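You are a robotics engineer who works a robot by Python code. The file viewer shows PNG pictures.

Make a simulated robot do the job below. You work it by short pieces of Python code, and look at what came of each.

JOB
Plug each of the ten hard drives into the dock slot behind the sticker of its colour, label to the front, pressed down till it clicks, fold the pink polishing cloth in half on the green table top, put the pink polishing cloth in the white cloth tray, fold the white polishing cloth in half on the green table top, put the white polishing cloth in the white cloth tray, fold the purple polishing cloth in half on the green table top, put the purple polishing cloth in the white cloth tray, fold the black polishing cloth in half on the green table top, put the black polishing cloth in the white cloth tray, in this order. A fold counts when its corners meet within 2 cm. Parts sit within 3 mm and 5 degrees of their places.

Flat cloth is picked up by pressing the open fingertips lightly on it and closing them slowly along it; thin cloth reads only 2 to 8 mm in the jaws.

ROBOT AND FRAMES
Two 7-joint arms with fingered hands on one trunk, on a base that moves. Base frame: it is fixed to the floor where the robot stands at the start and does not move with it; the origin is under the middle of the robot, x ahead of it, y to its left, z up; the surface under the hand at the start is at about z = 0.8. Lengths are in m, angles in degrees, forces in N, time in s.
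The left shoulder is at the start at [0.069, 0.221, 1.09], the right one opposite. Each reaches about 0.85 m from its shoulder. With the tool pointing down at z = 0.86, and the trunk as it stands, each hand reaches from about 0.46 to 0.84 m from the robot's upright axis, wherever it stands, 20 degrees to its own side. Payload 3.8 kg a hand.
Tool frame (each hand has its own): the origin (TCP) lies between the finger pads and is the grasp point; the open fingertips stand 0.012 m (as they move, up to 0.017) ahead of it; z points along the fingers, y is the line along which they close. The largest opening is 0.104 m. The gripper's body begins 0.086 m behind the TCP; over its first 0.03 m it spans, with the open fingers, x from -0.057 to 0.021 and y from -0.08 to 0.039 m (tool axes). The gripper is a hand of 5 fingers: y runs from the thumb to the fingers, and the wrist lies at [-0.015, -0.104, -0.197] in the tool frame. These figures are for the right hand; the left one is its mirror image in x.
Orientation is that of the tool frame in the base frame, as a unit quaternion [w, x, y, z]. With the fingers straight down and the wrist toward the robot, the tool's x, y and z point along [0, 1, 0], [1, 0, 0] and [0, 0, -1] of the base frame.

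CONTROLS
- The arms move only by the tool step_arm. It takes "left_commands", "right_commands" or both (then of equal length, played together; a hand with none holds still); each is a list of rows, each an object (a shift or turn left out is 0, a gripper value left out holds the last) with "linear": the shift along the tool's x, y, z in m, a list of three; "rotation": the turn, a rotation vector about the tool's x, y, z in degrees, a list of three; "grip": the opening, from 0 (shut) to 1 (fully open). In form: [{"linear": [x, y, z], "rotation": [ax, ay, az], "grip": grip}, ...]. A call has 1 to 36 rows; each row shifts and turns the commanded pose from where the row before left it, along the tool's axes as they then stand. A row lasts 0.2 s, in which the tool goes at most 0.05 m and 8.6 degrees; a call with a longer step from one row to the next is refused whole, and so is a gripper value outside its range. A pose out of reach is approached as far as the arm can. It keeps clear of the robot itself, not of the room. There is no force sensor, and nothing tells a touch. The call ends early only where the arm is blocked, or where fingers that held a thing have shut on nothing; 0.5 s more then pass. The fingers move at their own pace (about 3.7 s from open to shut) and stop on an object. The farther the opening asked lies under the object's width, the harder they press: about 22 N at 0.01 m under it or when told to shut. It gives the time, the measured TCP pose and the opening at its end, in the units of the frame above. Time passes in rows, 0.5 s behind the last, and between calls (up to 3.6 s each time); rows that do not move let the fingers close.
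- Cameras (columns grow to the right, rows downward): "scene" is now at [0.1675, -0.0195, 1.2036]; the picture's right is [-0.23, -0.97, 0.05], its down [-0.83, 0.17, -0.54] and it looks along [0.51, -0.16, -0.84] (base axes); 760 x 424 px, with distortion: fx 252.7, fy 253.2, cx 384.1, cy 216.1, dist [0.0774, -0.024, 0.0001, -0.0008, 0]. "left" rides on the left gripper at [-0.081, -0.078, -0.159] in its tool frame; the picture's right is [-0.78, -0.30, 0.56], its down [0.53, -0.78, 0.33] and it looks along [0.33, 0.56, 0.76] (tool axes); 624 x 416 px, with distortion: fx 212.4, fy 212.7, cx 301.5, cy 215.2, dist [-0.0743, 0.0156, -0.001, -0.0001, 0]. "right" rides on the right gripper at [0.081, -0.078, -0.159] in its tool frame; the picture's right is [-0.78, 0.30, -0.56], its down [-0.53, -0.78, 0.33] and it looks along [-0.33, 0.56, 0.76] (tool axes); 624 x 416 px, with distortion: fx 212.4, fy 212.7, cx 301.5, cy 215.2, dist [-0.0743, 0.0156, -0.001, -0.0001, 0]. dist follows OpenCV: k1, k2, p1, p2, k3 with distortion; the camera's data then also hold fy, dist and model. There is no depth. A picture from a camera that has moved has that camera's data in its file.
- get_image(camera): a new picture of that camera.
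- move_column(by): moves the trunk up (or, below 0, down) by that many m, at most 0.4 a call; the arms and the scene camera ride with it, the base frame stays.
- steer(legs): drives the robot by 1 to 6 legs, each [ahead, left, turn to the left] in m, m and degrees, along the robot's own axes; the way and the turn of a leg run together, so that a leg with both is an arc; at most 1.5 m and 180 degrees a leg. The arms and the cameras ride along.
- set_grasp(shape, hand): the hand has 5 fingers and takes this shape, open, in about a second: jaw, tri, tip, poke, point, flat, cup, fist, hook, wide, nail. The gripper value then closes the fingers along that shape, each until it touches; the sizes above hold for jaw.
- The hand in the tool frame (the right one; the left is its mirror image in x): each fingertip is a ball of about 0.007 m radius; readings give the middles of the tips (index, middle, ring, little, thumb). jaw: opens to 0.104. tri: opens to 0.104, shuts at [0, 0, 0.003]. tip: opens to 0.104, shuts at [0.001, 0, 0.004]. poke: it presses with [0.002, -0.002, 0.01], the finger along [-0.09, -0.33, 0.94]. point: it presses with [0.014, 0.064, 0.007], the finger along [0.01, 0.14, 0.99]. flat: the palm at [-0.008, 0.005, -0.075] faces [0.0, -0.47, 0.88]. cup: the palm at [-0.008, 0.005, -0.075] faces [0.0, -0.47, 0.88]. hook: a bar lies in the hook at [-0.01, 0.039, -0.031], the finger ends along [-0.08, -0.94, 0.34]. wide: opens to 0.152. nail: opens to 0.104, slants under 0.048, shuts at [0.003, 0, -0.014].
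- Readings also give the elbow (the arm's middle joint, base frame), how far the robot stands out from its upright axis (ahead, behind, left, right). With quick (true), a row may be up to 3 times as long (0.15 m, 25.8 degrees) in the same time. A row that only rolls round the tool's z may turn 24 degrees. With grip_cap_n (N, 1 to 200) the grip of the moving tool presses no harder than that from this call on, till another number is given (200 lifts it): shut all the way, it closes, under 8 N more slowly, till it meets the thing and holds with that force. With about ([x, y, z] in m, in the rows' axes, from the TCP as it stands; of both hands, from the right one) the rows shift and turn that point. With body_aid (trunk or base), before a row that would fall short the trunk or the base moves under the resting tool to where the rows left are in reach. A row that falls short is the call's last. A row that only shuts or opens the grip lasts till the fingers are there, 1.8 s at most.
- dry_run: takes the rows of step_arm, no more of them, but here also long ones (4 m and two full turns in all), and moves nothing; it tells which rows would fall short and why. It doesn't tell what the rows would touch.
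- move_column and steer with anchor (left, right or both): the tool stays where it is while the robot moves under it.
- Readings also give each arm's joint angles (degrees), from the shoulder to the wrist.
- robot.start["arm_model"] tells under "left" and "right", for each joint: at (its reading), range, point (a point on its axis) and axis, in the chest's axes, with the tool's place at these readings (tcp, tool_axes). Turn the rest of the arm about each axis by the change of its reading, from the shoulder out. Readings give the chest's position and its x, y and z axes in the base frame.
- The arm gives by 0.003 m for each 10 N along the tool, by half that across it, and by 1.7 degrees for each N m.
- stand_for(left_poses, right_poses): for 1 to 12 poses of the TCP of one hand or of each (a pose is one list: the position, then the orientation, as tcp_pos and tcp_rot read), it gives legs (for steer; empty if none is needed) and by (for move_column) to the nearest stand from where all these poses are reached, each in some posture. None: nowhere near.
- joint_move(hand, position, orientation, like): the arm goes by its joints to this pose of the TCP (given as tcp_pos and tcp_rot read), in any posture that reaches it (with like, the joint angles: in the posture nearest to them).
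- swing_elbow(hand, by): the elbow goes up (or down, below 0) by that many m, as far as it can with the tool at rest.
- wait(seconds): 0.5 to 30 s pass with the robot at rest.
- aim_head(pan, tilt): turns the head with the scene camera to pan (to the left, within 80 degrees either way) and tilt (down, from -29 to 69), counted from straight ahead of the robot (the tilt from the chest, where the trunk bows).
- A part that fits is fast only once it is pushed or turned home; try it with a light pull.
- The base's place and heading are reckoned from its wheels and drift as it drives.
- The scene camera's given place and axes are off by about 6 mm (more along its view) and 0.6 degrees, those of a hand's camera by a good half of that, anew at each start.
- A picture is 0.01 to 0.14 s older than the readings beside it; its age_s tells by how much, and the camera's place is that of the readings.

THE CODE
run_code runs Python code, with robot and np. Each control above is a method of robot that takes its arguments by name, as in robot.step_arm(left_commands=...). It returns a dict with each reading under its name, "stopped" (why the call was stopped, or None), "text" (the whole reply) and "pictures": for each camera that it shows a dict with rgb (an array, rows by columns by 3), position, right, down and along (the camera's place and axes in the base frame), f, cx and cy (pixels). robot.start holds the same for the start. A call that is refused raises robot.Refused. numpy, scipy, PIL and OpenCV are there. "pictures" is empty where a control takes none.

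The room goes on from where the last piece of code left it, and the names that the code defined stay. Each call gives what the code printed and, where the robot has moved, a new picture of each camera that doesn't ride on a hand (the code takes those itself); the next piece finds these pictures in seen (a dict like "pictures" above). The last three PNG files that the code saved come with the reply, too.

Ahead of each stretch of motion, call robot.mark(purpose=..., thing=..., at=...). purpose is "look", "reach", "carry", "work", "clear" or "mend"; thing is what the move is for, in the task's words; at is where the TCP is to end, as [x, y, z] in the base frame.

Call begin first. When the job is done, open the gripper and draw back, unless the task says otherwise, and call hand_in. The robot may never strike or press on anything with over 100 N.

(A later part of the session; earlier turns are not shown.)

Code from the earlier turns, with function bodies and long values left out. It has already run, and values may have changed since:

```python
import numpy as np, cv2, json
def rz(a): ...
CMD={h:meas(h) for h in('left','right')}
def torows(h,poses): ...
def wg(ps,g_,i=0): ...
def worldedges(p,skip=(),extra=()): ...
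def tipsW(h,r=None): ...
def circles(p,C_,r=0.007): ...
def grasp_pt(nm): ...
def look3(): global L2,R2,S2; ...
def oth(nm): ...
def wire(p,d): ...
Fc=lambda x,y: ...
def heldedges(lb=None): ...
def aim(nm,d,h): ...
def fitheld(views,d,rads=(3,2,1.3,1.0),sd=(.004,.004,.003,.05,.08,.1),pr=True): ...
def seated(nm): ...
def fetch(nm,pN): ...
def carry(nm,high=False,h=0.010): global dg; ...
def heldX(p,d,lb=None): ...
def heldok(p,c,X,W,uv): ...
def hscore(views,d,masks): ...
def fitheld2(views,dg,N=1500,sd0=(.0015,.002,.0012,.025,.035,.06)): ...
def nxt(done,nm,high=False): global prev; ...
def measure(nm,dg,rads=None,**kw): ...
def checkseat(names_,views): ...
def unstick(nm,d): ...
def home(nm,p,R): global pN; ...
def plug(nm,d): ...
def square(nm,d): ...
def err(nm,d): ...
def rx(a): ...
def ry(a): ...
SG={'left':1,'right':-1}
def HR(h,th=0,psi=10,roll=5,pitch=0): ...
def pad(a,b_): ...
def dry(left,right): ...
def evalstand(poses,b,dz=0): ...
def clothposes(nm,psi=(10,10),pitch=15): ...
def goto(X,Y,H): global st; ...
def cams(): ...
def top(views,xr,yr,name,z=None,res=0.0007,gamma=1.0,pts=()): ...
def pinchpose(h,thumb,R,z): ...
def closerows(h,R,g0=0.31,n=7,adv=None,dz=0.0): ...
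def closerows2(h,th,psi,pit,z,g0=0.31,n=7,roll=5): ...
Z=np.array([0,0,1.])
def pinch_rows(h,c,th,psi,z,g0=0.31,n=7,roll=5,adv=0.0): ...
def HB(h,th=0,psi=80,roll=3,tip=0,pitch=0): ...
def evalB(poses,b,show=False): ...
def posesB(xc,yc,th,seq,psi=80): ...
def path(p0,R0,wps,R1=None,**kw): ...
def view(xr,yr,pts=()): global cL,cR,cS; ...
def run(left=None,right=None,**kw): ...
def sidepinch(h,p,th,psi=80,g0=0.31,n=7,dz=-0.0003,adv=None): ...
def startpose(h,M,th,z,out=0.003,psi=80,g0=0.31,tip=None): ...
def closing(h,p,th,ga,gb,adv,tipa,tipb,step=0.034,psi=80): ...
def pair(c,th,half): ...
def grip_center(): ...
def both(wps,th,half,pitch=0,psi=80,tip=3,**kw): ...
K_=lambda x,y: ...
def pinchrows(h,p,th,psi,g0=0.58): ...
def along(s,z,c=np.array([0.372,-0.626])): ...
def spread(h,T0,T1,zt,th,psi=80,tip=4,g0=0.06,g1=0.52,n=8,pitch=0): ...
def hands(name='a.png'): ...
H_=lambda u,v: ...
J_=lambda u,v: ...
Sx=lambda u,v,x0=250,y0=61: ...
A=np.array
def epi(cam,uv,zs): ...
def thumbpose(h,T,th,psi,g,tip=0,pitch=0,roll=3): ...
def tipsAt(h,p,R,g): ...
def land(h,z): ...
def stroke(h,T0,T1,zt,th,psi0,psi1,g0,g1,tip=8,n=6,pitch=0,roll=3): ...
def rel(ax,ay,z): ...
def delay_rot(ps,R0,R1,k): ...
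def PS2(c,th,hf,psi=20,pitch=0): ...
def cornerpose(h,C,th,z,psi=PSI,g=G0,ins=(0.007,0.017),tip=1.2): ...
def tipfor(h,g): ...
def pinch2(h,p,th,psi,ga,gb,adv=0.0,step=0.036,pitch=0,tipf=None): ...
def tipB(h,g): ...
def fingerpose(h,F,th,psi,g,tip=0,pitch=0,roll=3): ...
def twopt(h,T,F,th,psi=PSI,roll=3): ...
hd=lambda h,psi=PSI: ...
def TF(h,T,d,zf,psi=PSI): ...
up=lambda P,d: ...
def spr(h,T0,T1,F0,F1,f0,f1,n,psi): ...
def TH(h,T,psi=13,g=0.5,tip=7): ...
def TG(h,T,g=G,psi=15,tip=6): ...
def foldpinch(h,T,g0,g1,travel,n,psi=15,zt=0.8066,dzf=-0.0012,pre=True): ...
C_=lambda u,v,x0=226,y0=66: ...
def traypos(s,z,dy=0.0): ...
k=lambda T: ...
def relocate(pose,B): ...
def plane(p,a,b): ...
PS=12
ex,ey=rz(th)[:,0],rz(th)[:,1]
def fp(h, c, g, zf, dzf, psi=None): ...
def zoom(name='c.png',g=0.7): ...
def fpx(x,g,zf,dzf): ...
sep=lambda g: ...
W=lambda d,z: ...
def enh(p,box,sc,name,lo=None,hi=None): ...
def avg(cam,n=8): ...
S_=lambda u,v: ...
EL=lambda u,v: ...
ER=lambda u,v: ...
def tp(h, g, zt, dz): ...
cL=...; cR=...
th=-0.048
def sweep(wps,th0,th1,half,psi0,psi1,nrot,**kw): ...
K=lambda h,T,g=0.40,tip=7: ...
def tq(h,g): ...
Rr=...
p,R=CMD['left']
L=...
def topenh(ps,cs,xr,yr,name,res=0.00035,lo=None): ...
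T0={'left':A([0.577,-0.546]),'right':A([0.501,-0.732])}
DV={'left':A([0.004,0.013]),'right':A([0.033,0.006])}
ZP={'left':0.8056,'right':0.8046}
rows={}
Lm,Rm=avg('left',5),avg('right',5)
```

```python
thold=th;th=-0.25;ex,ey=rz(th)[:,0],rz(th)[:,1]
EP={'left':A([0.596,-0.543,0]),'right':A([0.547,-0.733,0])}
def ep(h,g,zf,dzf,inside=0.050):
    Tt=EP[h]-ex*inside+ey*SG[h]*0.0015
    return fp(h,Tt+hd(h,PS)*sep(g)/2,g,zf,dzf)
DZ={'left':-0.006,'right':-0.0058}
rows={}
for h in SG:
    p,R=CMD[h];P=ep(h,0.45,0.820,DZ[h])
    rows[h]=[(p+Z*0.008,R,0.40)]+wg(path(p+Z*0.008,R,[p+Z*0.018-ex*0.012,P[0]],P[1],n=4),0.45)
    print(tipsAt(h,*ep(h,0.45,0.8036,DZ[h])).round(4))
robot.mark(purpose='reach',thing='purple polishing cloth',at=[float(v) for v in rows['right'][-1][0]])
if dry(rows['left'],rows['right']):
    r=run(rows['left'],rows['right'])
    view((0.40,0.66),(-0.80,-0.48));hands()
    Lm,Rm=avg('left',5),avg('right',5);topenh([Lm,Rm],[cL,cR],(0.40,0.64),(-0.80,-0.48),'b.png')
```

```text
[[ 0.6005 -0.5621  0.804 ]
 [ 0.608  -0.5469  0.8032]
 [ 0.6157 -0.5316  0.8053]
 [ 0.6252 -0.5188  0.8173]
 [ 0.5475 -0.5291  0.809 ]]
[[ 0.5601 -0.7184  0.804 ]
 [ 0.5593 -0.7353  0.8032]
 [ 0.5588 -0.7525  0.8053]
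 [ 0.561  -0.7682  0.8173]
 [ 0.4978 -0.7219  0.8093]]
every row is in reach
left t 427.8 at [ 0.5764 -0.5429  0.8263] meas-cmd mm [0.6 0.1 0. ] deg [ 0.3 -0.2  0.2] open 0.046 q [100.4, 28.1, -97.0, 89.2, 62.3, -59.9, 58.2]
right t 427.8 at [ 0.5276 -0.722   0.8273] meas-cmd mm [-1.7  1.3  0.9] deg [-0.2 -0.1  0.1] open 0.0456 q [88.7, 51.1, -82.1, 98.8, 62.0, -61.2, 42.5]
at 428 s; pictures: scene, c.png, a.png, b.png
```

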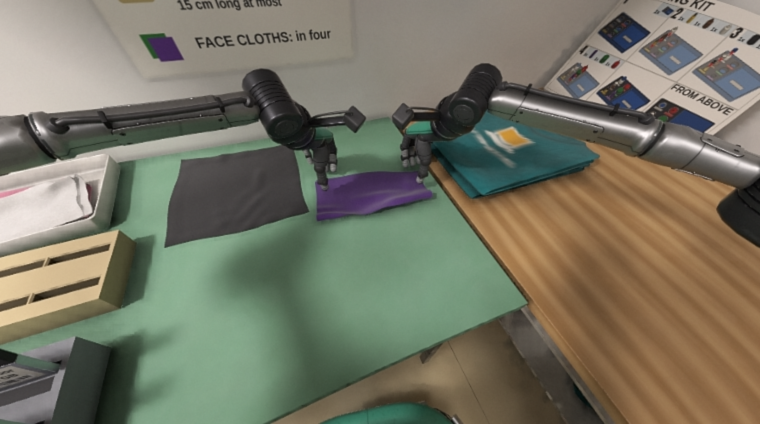

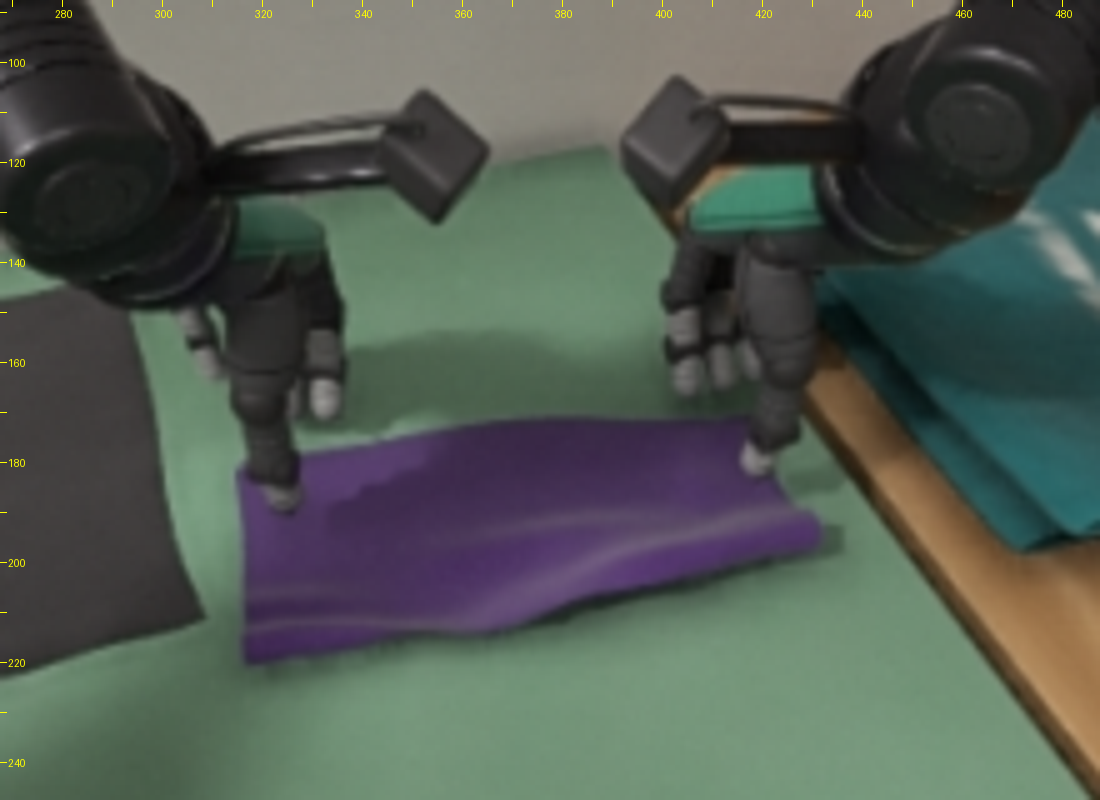

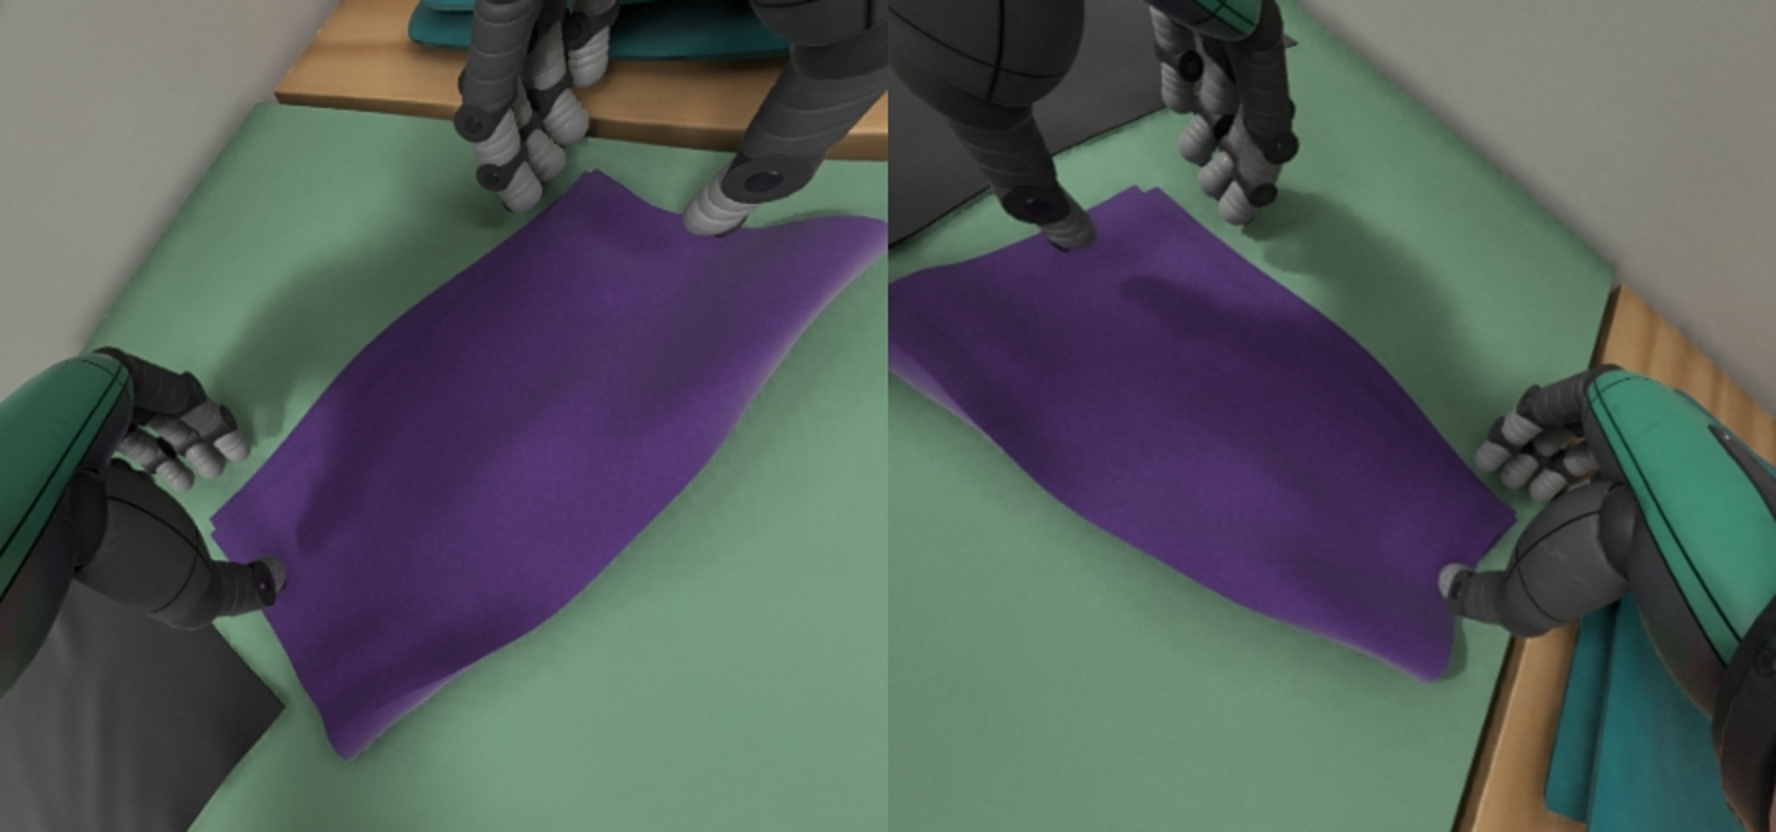

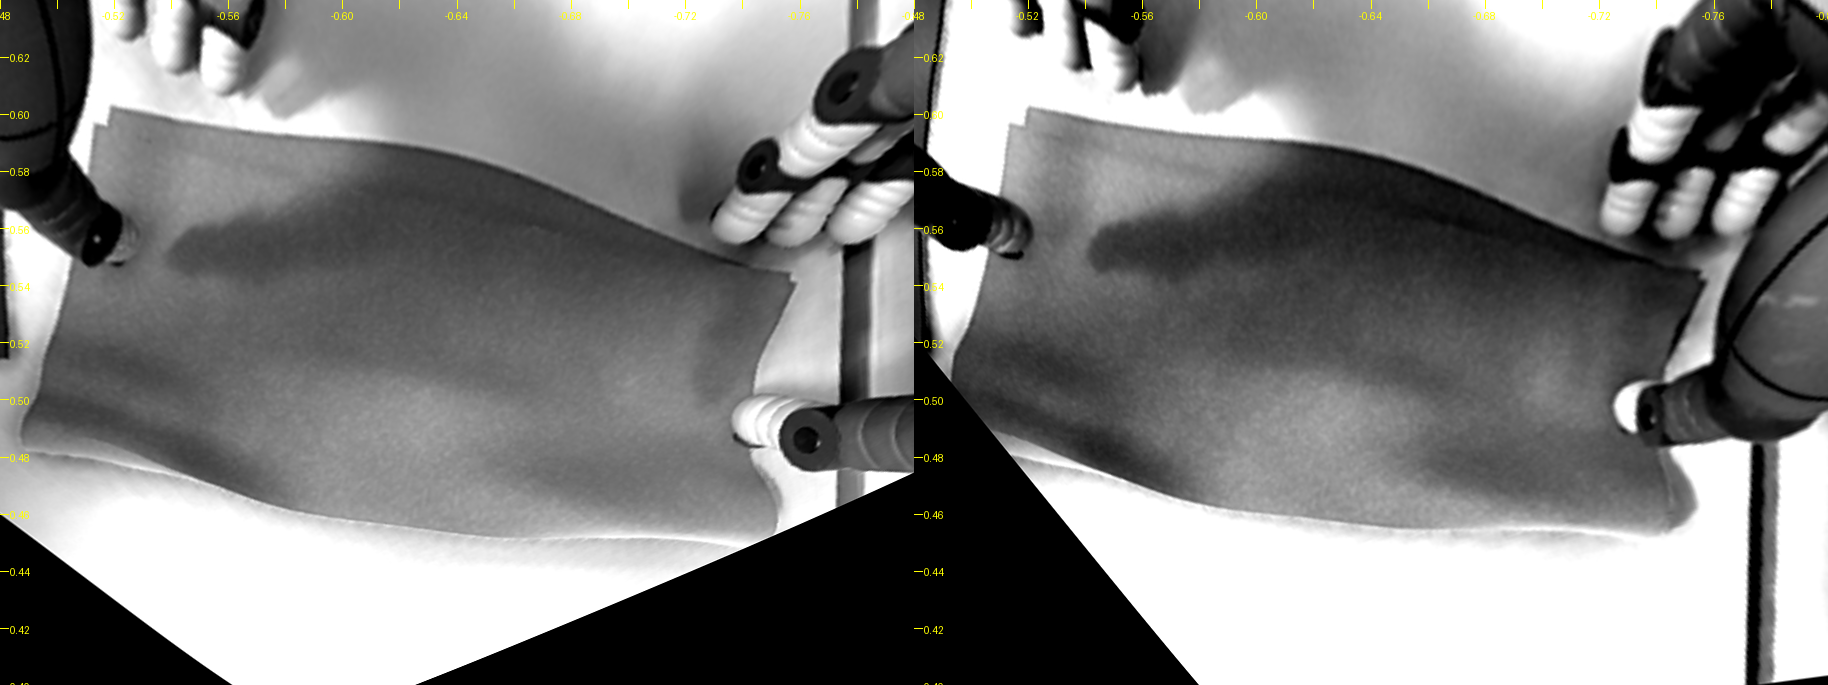

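```python
st=robot.wait(seconds=1.0)
ZF={'left':0.8040,'right':0.8034}
rows={}
for h in SG:
    rows[h]=[ep(h,0.485,0.813,DZ[h]),ep(h,0.485,0.807,DZ[h]),ep(h,0.485,ZF[h],DZ[h])]
    rows[h]+=[ep(h,g,ZF[h],DZ[h]*min(1,sep(g)/0.048)) for g in np.linspace(0.45,0.19,8)]
robot.mark(purpose='reach',thing='purple polishing cloth',at=[float(v) for v in rows['right'][-1][0]])
r=run(rows['left'],rows['right'])
for h in SG:print(h,tipsW(h).round(4).tolist())
view((0.40,0.66),(-0.80,-0.48));zoom()
```

```text
left t 431.4 at [ 0.5641 -0.5373  0.81  ] meas-cmd mm [ 0.4 -0.3  0.4] deg [0.  0.  0.2] open 0.017 q [98.6, 29.2, -97.2, 91.3, 60.9, -59.8, 59.6]
right t 431.4 at [ 0.5146 -0.7215  0.8112] meas-cmd mm [-1.2  1.3  2.1] deg [0.1 0.1 0.2] open 0.0211 q [86.7, 52.3, -82.4, 100.4, 61.1, -60.6, 43.2]
left [[0.5728, -0.5479, 0.8057], [0.5835, -0.5346, 0.805], [0.5898, -0.5183, 0.8072], [0.5996, -0.5077, 0.8178], [0.5545, -0.5336, 0.8101]]
right [[0.5315, -0.7156, 0.806], [0.5339, -0.7332, 0.805], [0.5294, -0.7498, 0.8088], [0.5318, -0.7661, 0.8194], [0.4984, -0.72, 0.8097]]
at 432 s; pictures: scene, a.png, b.png, c.png
```

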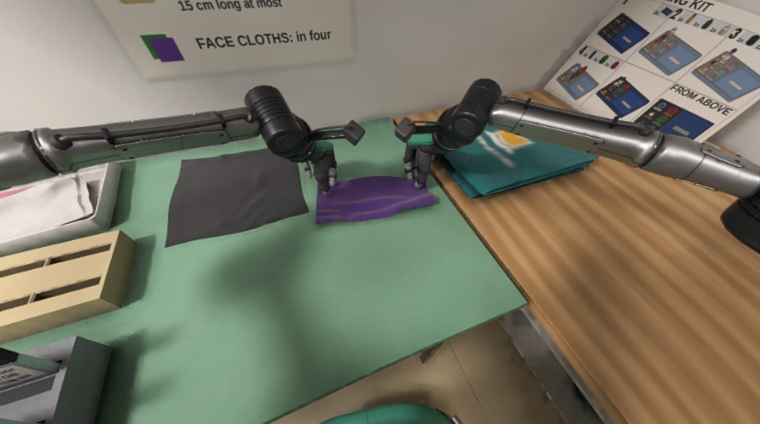

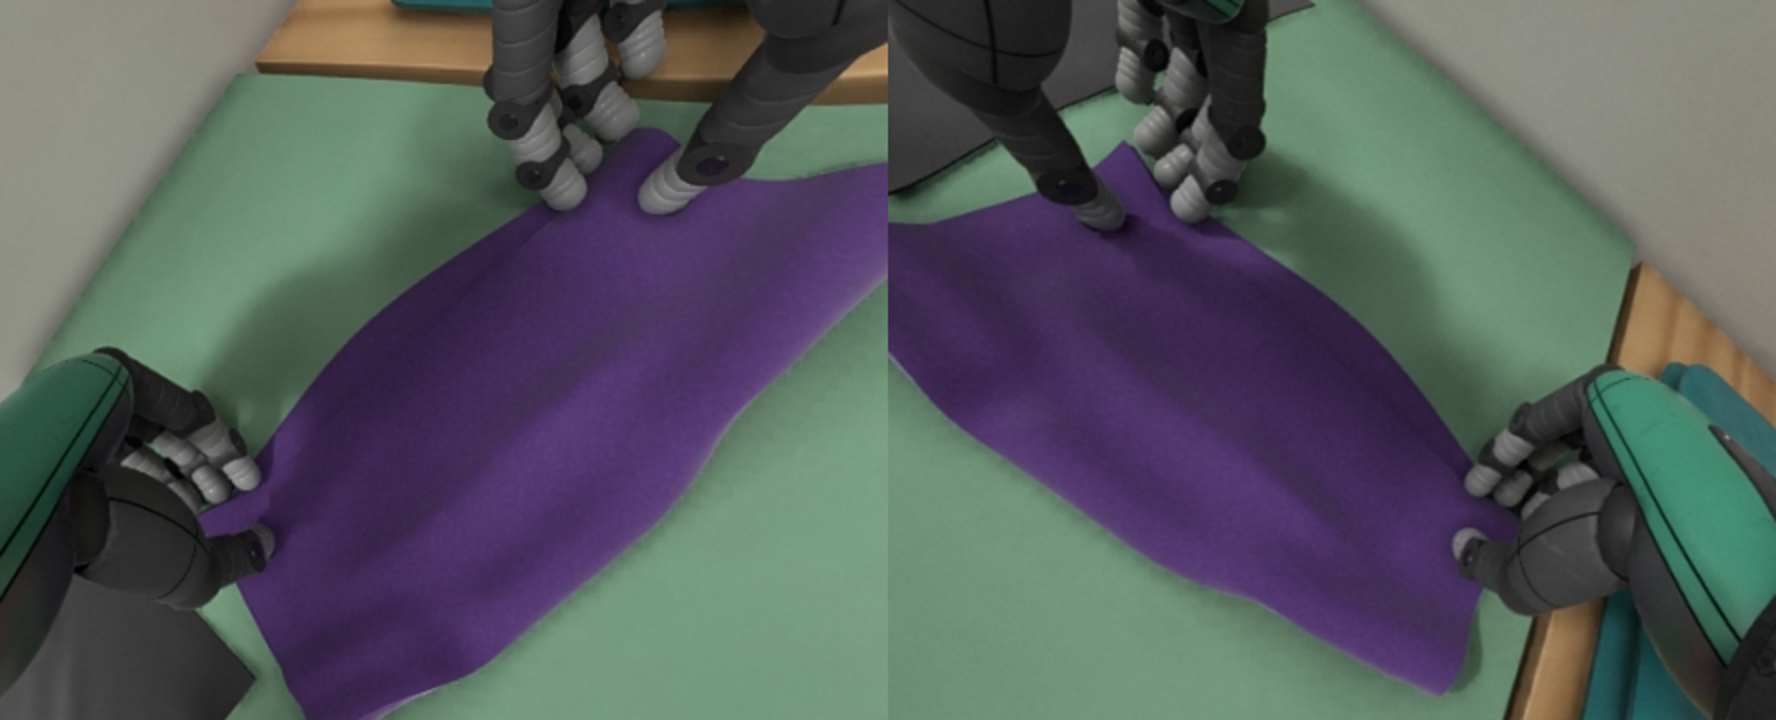

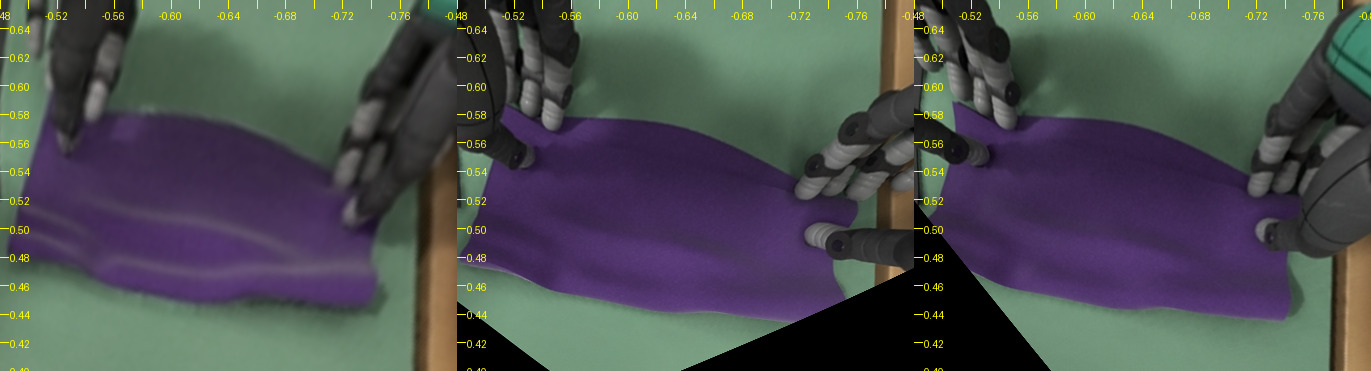

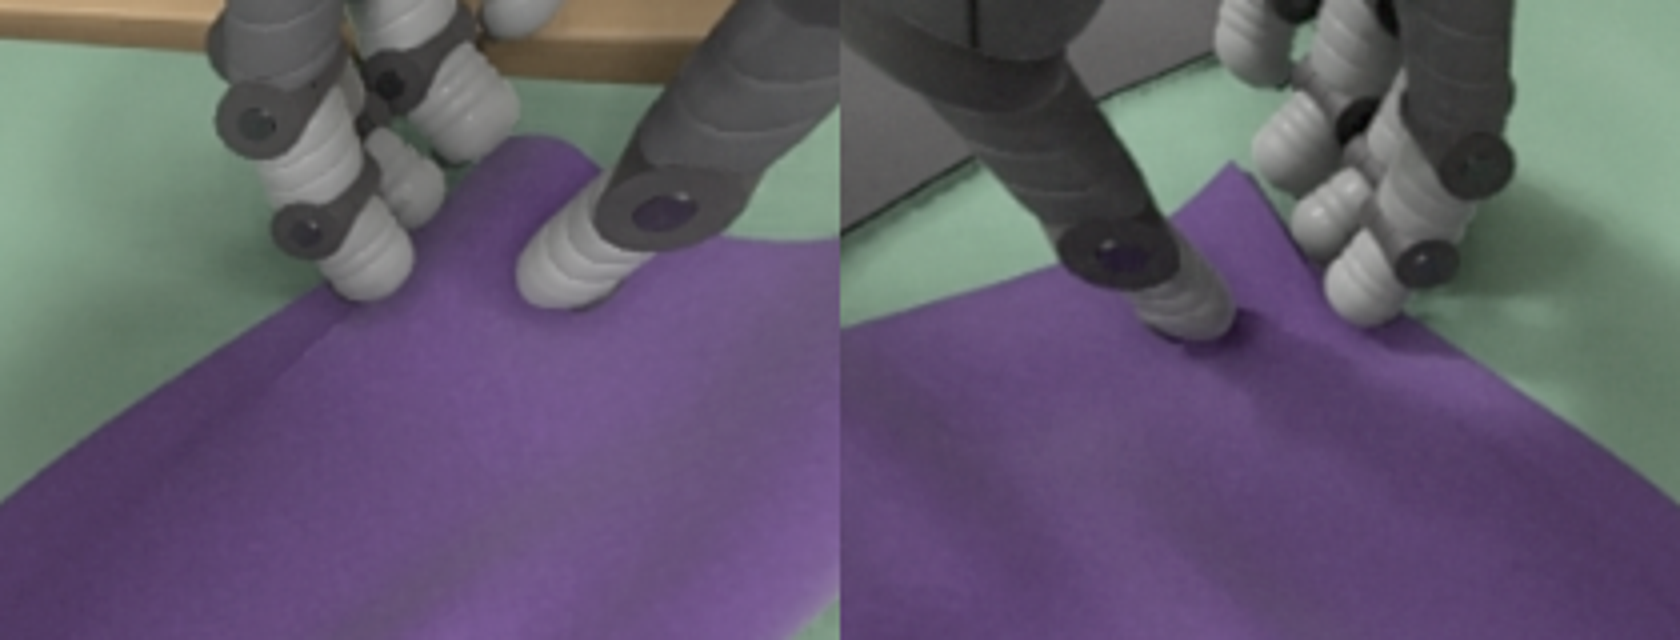

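```python
FP={'left':A([0.5815,-0.5425,0]),'right':A([0.535,-0.7230,0])}
def fq(h,g,zf,dzf):
    return fp(h,FP[h]-hd(h,PS)*sep(g)/2,g,zf,dzf)
rows={}
DZ={'left':-0.0038,'right':-0.0036}
for h in SG:
    rows[h]=[fq(h,g,zf,dz) for g,zf,dz in [(0.23,0.8052,-0.006),(0.29,0.8052,-0.008),(0.35,0.8052,-0.009),(0.41,0.8052,-0.009),(0.41,0.8045,-0.006),(0.41,0.8032,DZ[h])]]
robot.mark(purpose='reach',thing='purple polishing cloth',at=[float(v) for v in rows['right'][-1][0]])
r=run(rows['left'],rows['right'])
for h in SG:print(h,tipsW(h).round(4).tolist(),'\n  cmd',tipsAt(h,*rows[h][-1]).round(4).tolist())
view((0.40,0.66),(-0.80,-0.48));zoom()
```

```text
left t 433.3 at [ 0.5555 -0.5297  0.8106] meas-cmd mm [ 0.1 -0.1  2.2] deg [-0.2 -0.3  0.1] open 0.044 q [97.9, 32.5, -97.7, 96.9, 55.3, -59.0, 63.8]
right t 433.3 at [ 0.5039 -0.7201  0.8108] meas-cmd mm [-2.1  1.7  2.3] deg [-0.1 -0.   0.2] open 0.0419 q [86.0, 55.3, -83.4, 105.2, 57.1, -58.2, 46.8]
left [[0.5812, -0.5492, 0.8064], [0.5854, -0.5319, 0.8048], [0.5945, -0.5173, 0.8074], [0.6023, -0.5051, 0.8197], [0.5292, -0.5167, 0.808]] 
  cmd [[0.5784, -0.5479, 0.8036], [0.5859, -0.5326, 0.8028], [0.5936, -0.5173, 0.8049], [0.6027, -0.5044, 0.817], [0.529, -0.5167, 0.8065]]
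right [[0.5315, -0.7146, 0.8053], [0.531, -0.7322, 0.805], [0.5321, -0.7493, 0.8088], [0.5329, -0.764, 0.8193], [0.4745, -0.719, 0.8087]] 
  cmd [[0.5348, -0.7168, 0.8036], [0.5341, -0.7337, 0.8028], [0.5335, -0.7509, 0.8049], [0.5354, -0.7666, 0.817], [0.4766, -0.7205, 0.8067]]
at 433 s; pictures: scene, a.png, b.png, c.png
```

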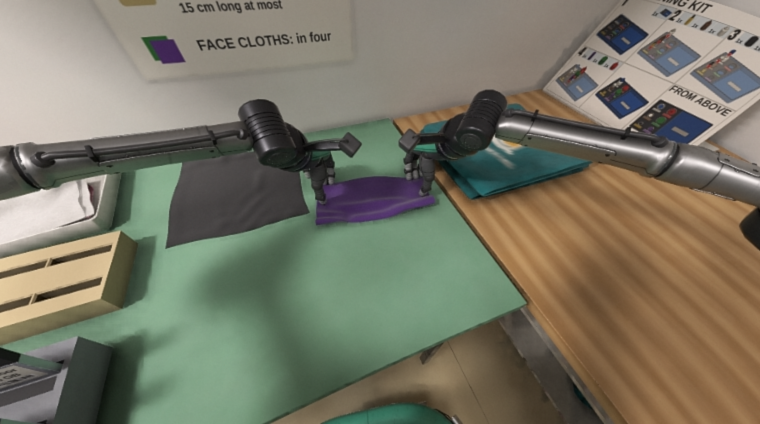

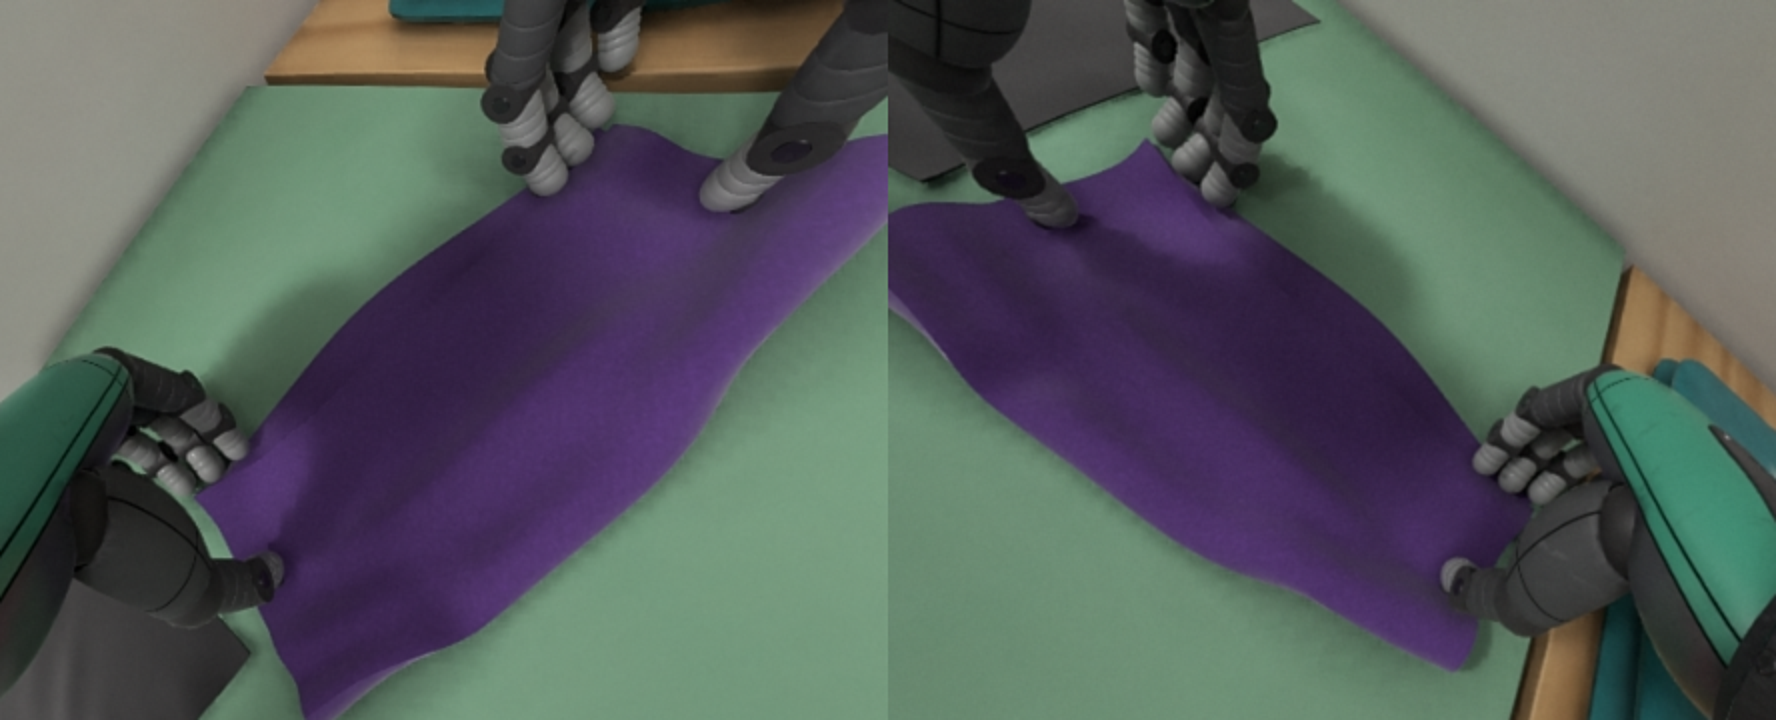

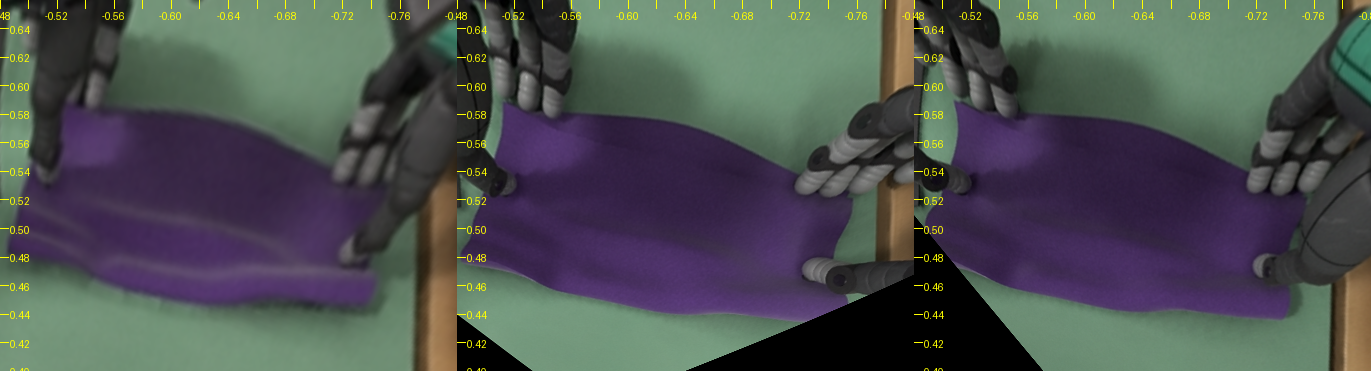

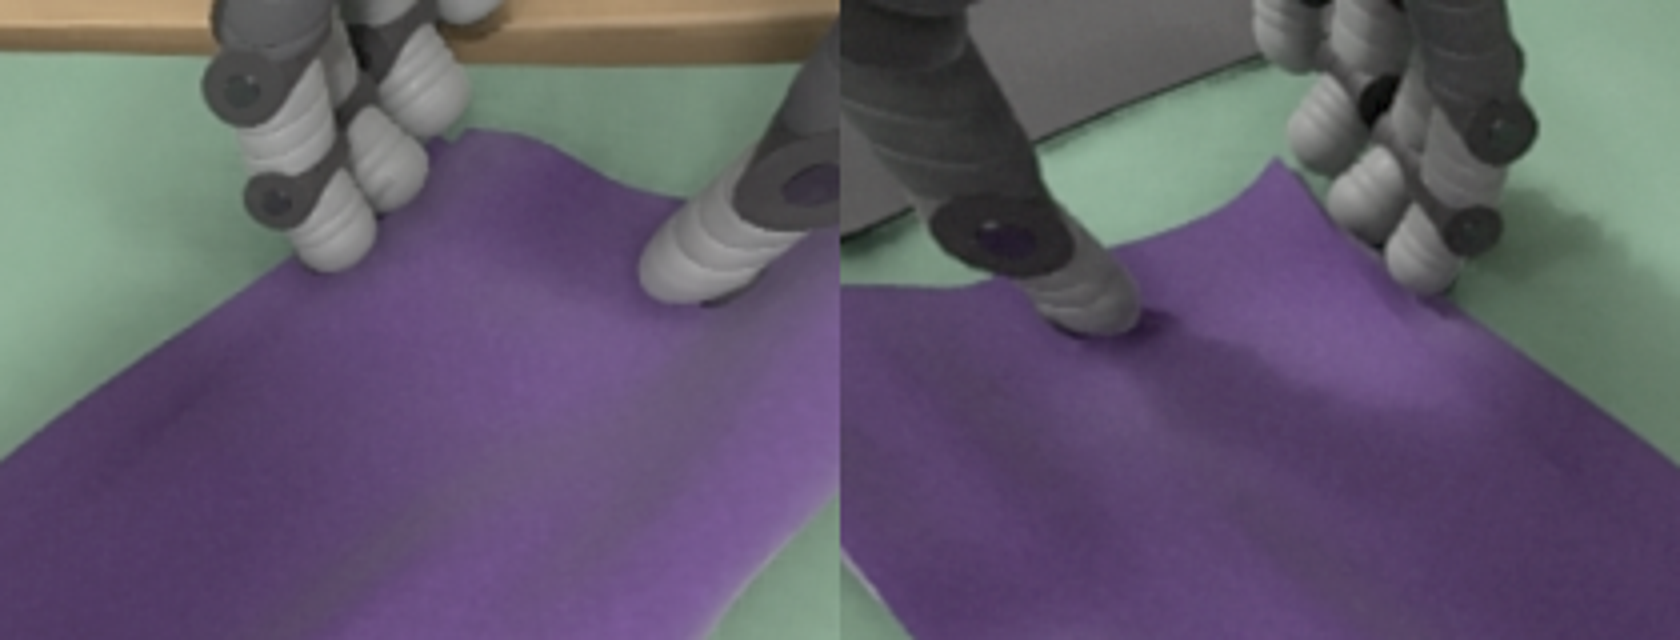

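```python
TT={h:tipsAt(h,*fq(h,0.41,0.8032,DZ[h]))[4] for h in SG}
def tr(h,g,zf,dzf,adv=0.0):
    return fp(h,TT[h]+hd(h,PS)*(g*0.052+0.008+adv),g,zf,dzf)
DZ={'left':-0.0028,'right':-0.0030}
rows={h:[tr(h,g,0.8034,DZ[h]) for g in np.linspace(0.41,0.20,7)] for h in SG}
robot.mark(purpose='reach',thing='purple polishing cloth',at=[float(v) for v in rows['right'][-1][0]])
r=run(rows['left'],rows['right'])
for h in SG:print(h,tipsW(h).round(4).tolist(),'\n  cmd',tipsAt(h,*rows[h][-1]).round(4).tolist())
view((0.40,0.66),(-0.80,-0.48));zoom()
```

```text
left t 435.2 at [ 0.5465 -0.5257  0.8102] meas-cmd mm [ 1.  -0.8  2. ] deg [-0.2 -0.2  0.2] open 0.018 q [97.7, 33.8, -97.6, 99.5, 54.4, -59.8, 65.2]
right t 435.2 at [ 0.494  -0.7193  0.8103] meas-cmd mm [-1.   1.9  1.9] deg [-0.1 -0.5  0.2] open 0.0218 q [85.5, 56.9, -83.3, 107.5, 56.7, -58.5, 47.6]
left [[0.5577, -0.5375, 0.8065], [0.5647, -0.5228, 0.8065], [0.5698, -0.5056, 0.8077], [0.5781, -0.4933, 0.8199], [0.536, -0.5222, 0.8089]] 
  cmd [[0.5587, -0.5383, 0.8038], [0.5662, -0.5231, 0.803], [0.5738, -0.5077, 0.8051], [0.583, -0.4948, 0.8172], [0.5289, -0.5168, 0.8059]]
right [[0.5096, -0.7144, 0.8063], [0.5146, -0.7314, 0.8055], [0.5081, -0.7467, 0.8083], [0.5106, -0.7635, 0.82], [0.4847, -0.7172, 0.8097]] 
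  cmd [[0.5129, -0.7157, 0.8038], [0.5121, -0.7327, 0.803], [0.5116, -0.7498, 0.8051], [0.5135, -0.7656, 0.8171], [0.4764, -0.7203, 0.8064]]
at 436 s; pictures: scene, a.png, b.png, c.png
```

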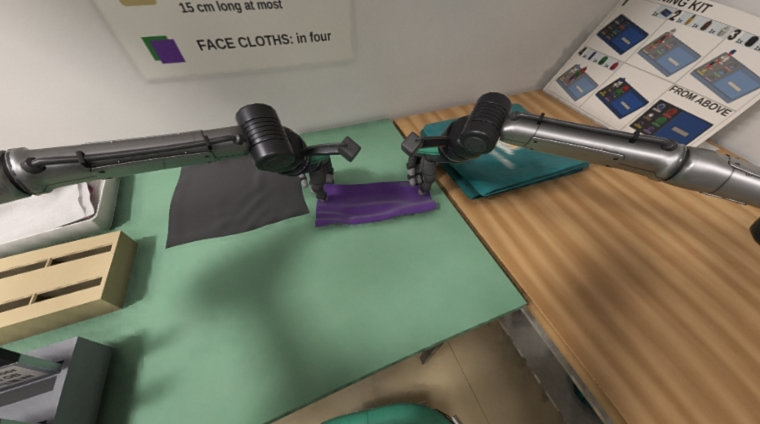

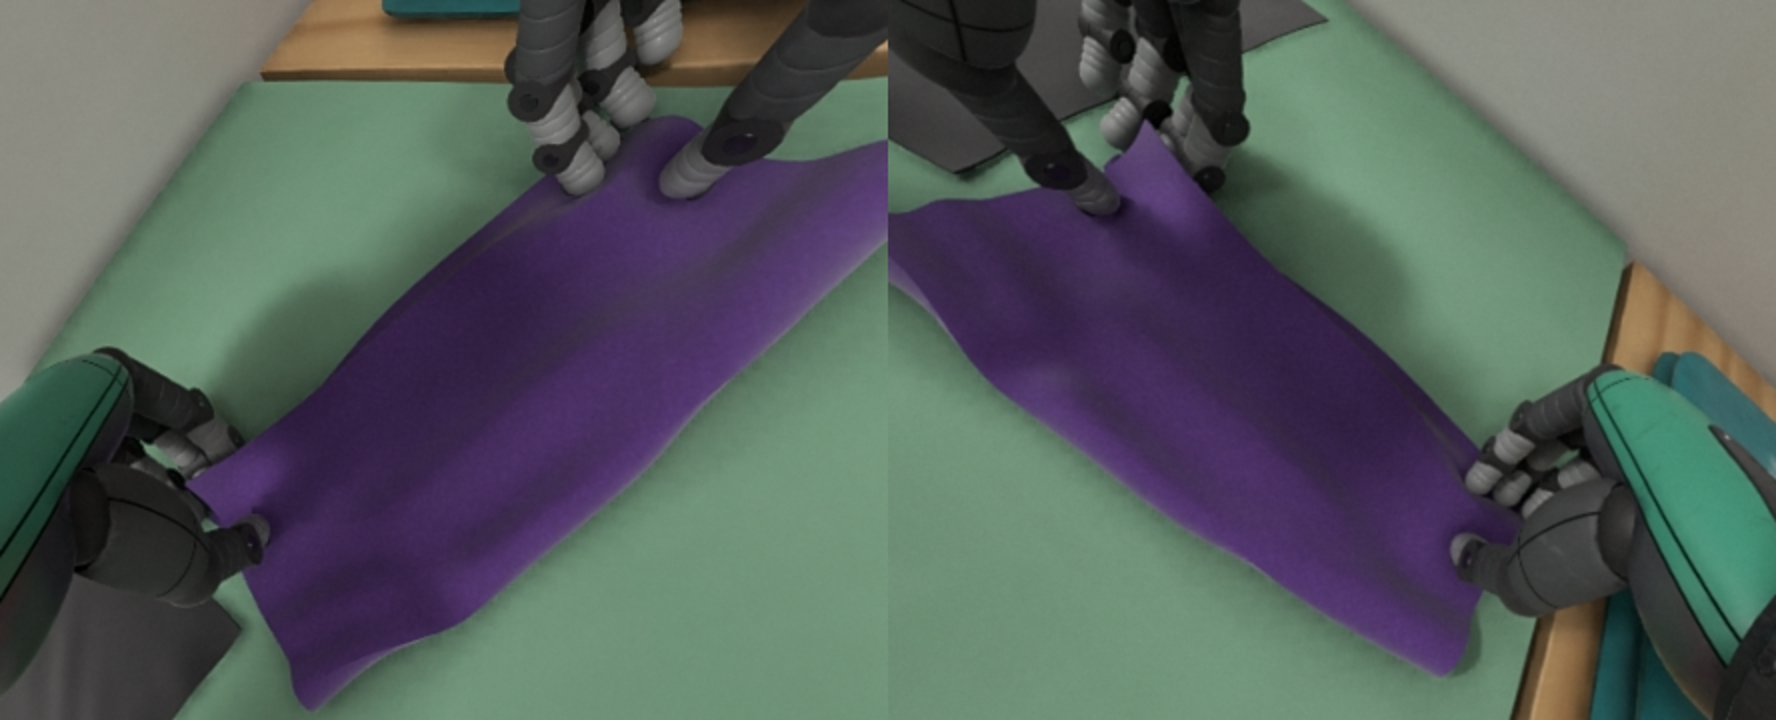

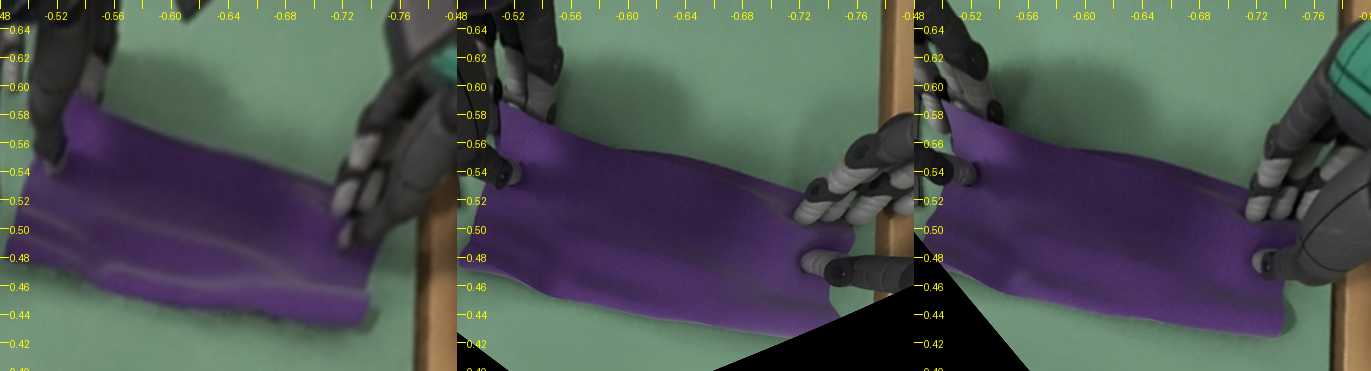

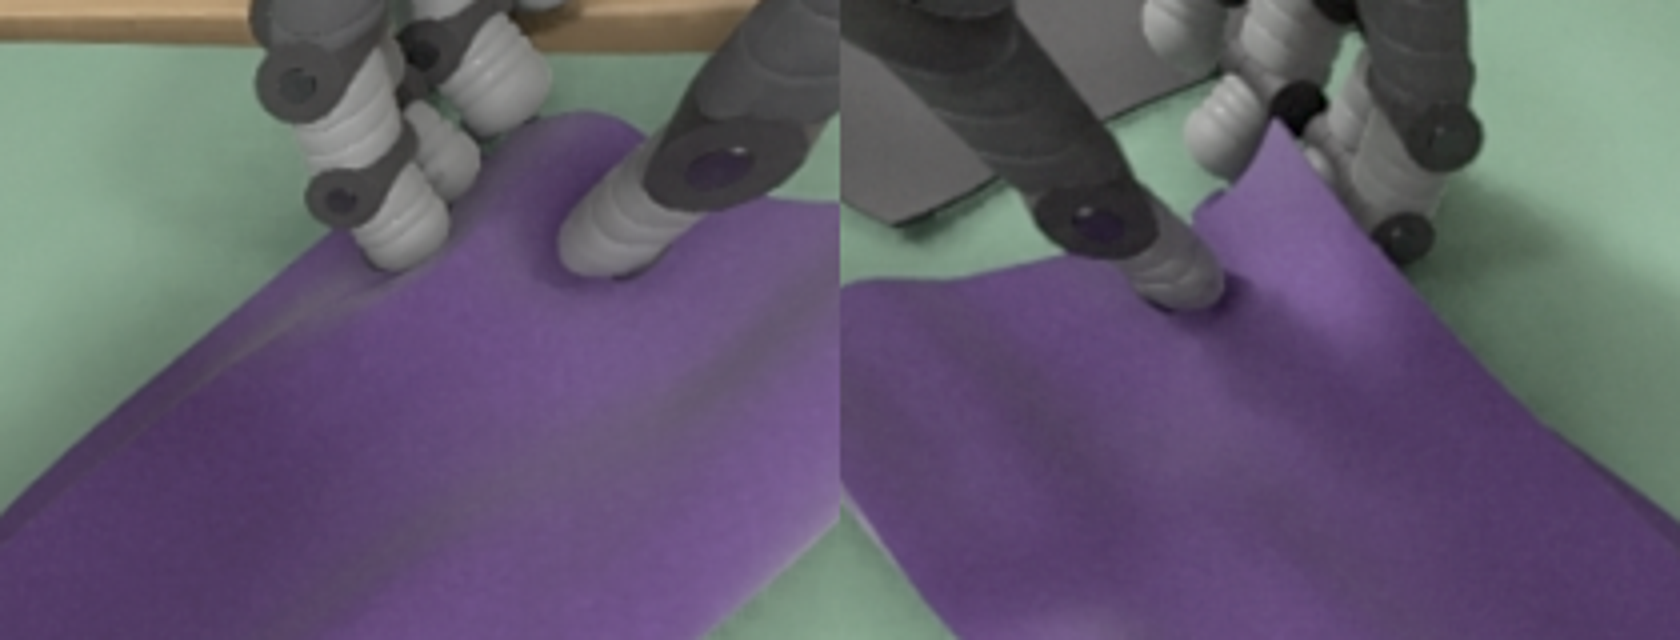

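```python
rows={}
for h in SG:
    p,R=CMD[h];yv=hd(h,PS)
    rows[h]=[(p-yv*0.0075*f+Z*0.0006*f,R,0.2*(1-f)) for f in (0.2,0.4,0.6,0.8,1)];rows[h]+=[rows[h][-1]]*2
robot.mark(purpose='reach',thing='purple polishing cloth',at=[float(v) for v in rows['right'][-1][0]])
r=run(rows['left'],rows['right'])
for h in SG:print(h,tipsW(h).round(4).tolist())
view((0.40,0.66),(-0.80,-0.48));zoom()
```

```text
left t 437.4 at [ 0.5396 -0.5215  0.8102] meas-cmd mm [0.8 0.  1.4] deg [-0.2 -0.   0.2] open 0.0068 q [98.5, 34.7, -98.7, 101.4, 54.3, -59.8, 66.4]
right t 437.4 at [ 0.4861 -0.719   0.81  ] meas-cmd mm [-1.4  1.9  1. ] deg [ 0.3 -0.1  0.2] open 0.0053 q [85.2, 58.0, -83.2, 109.0, 56.9, -58.8, 47.9]
left [[0.5471, -0.5336, 0.8057], [0.554, -0.5162, 0.8047], [0.5585, -0.499, 0.8073], [0.5661, -0.4878, 0.8194], [0.5366, -0.522, 0.8103]]
right [[0.497, -0.7122, 0.8058], [0.4936, -0.7298, 0.807], [0.4909, -0.7474, 0.8073], [0.4928, -0.7615, 0.8198], [0.4866, -0.7182, 0.8115]]
at 438 s; pictures: scene, a.png, b.png, c.png
```

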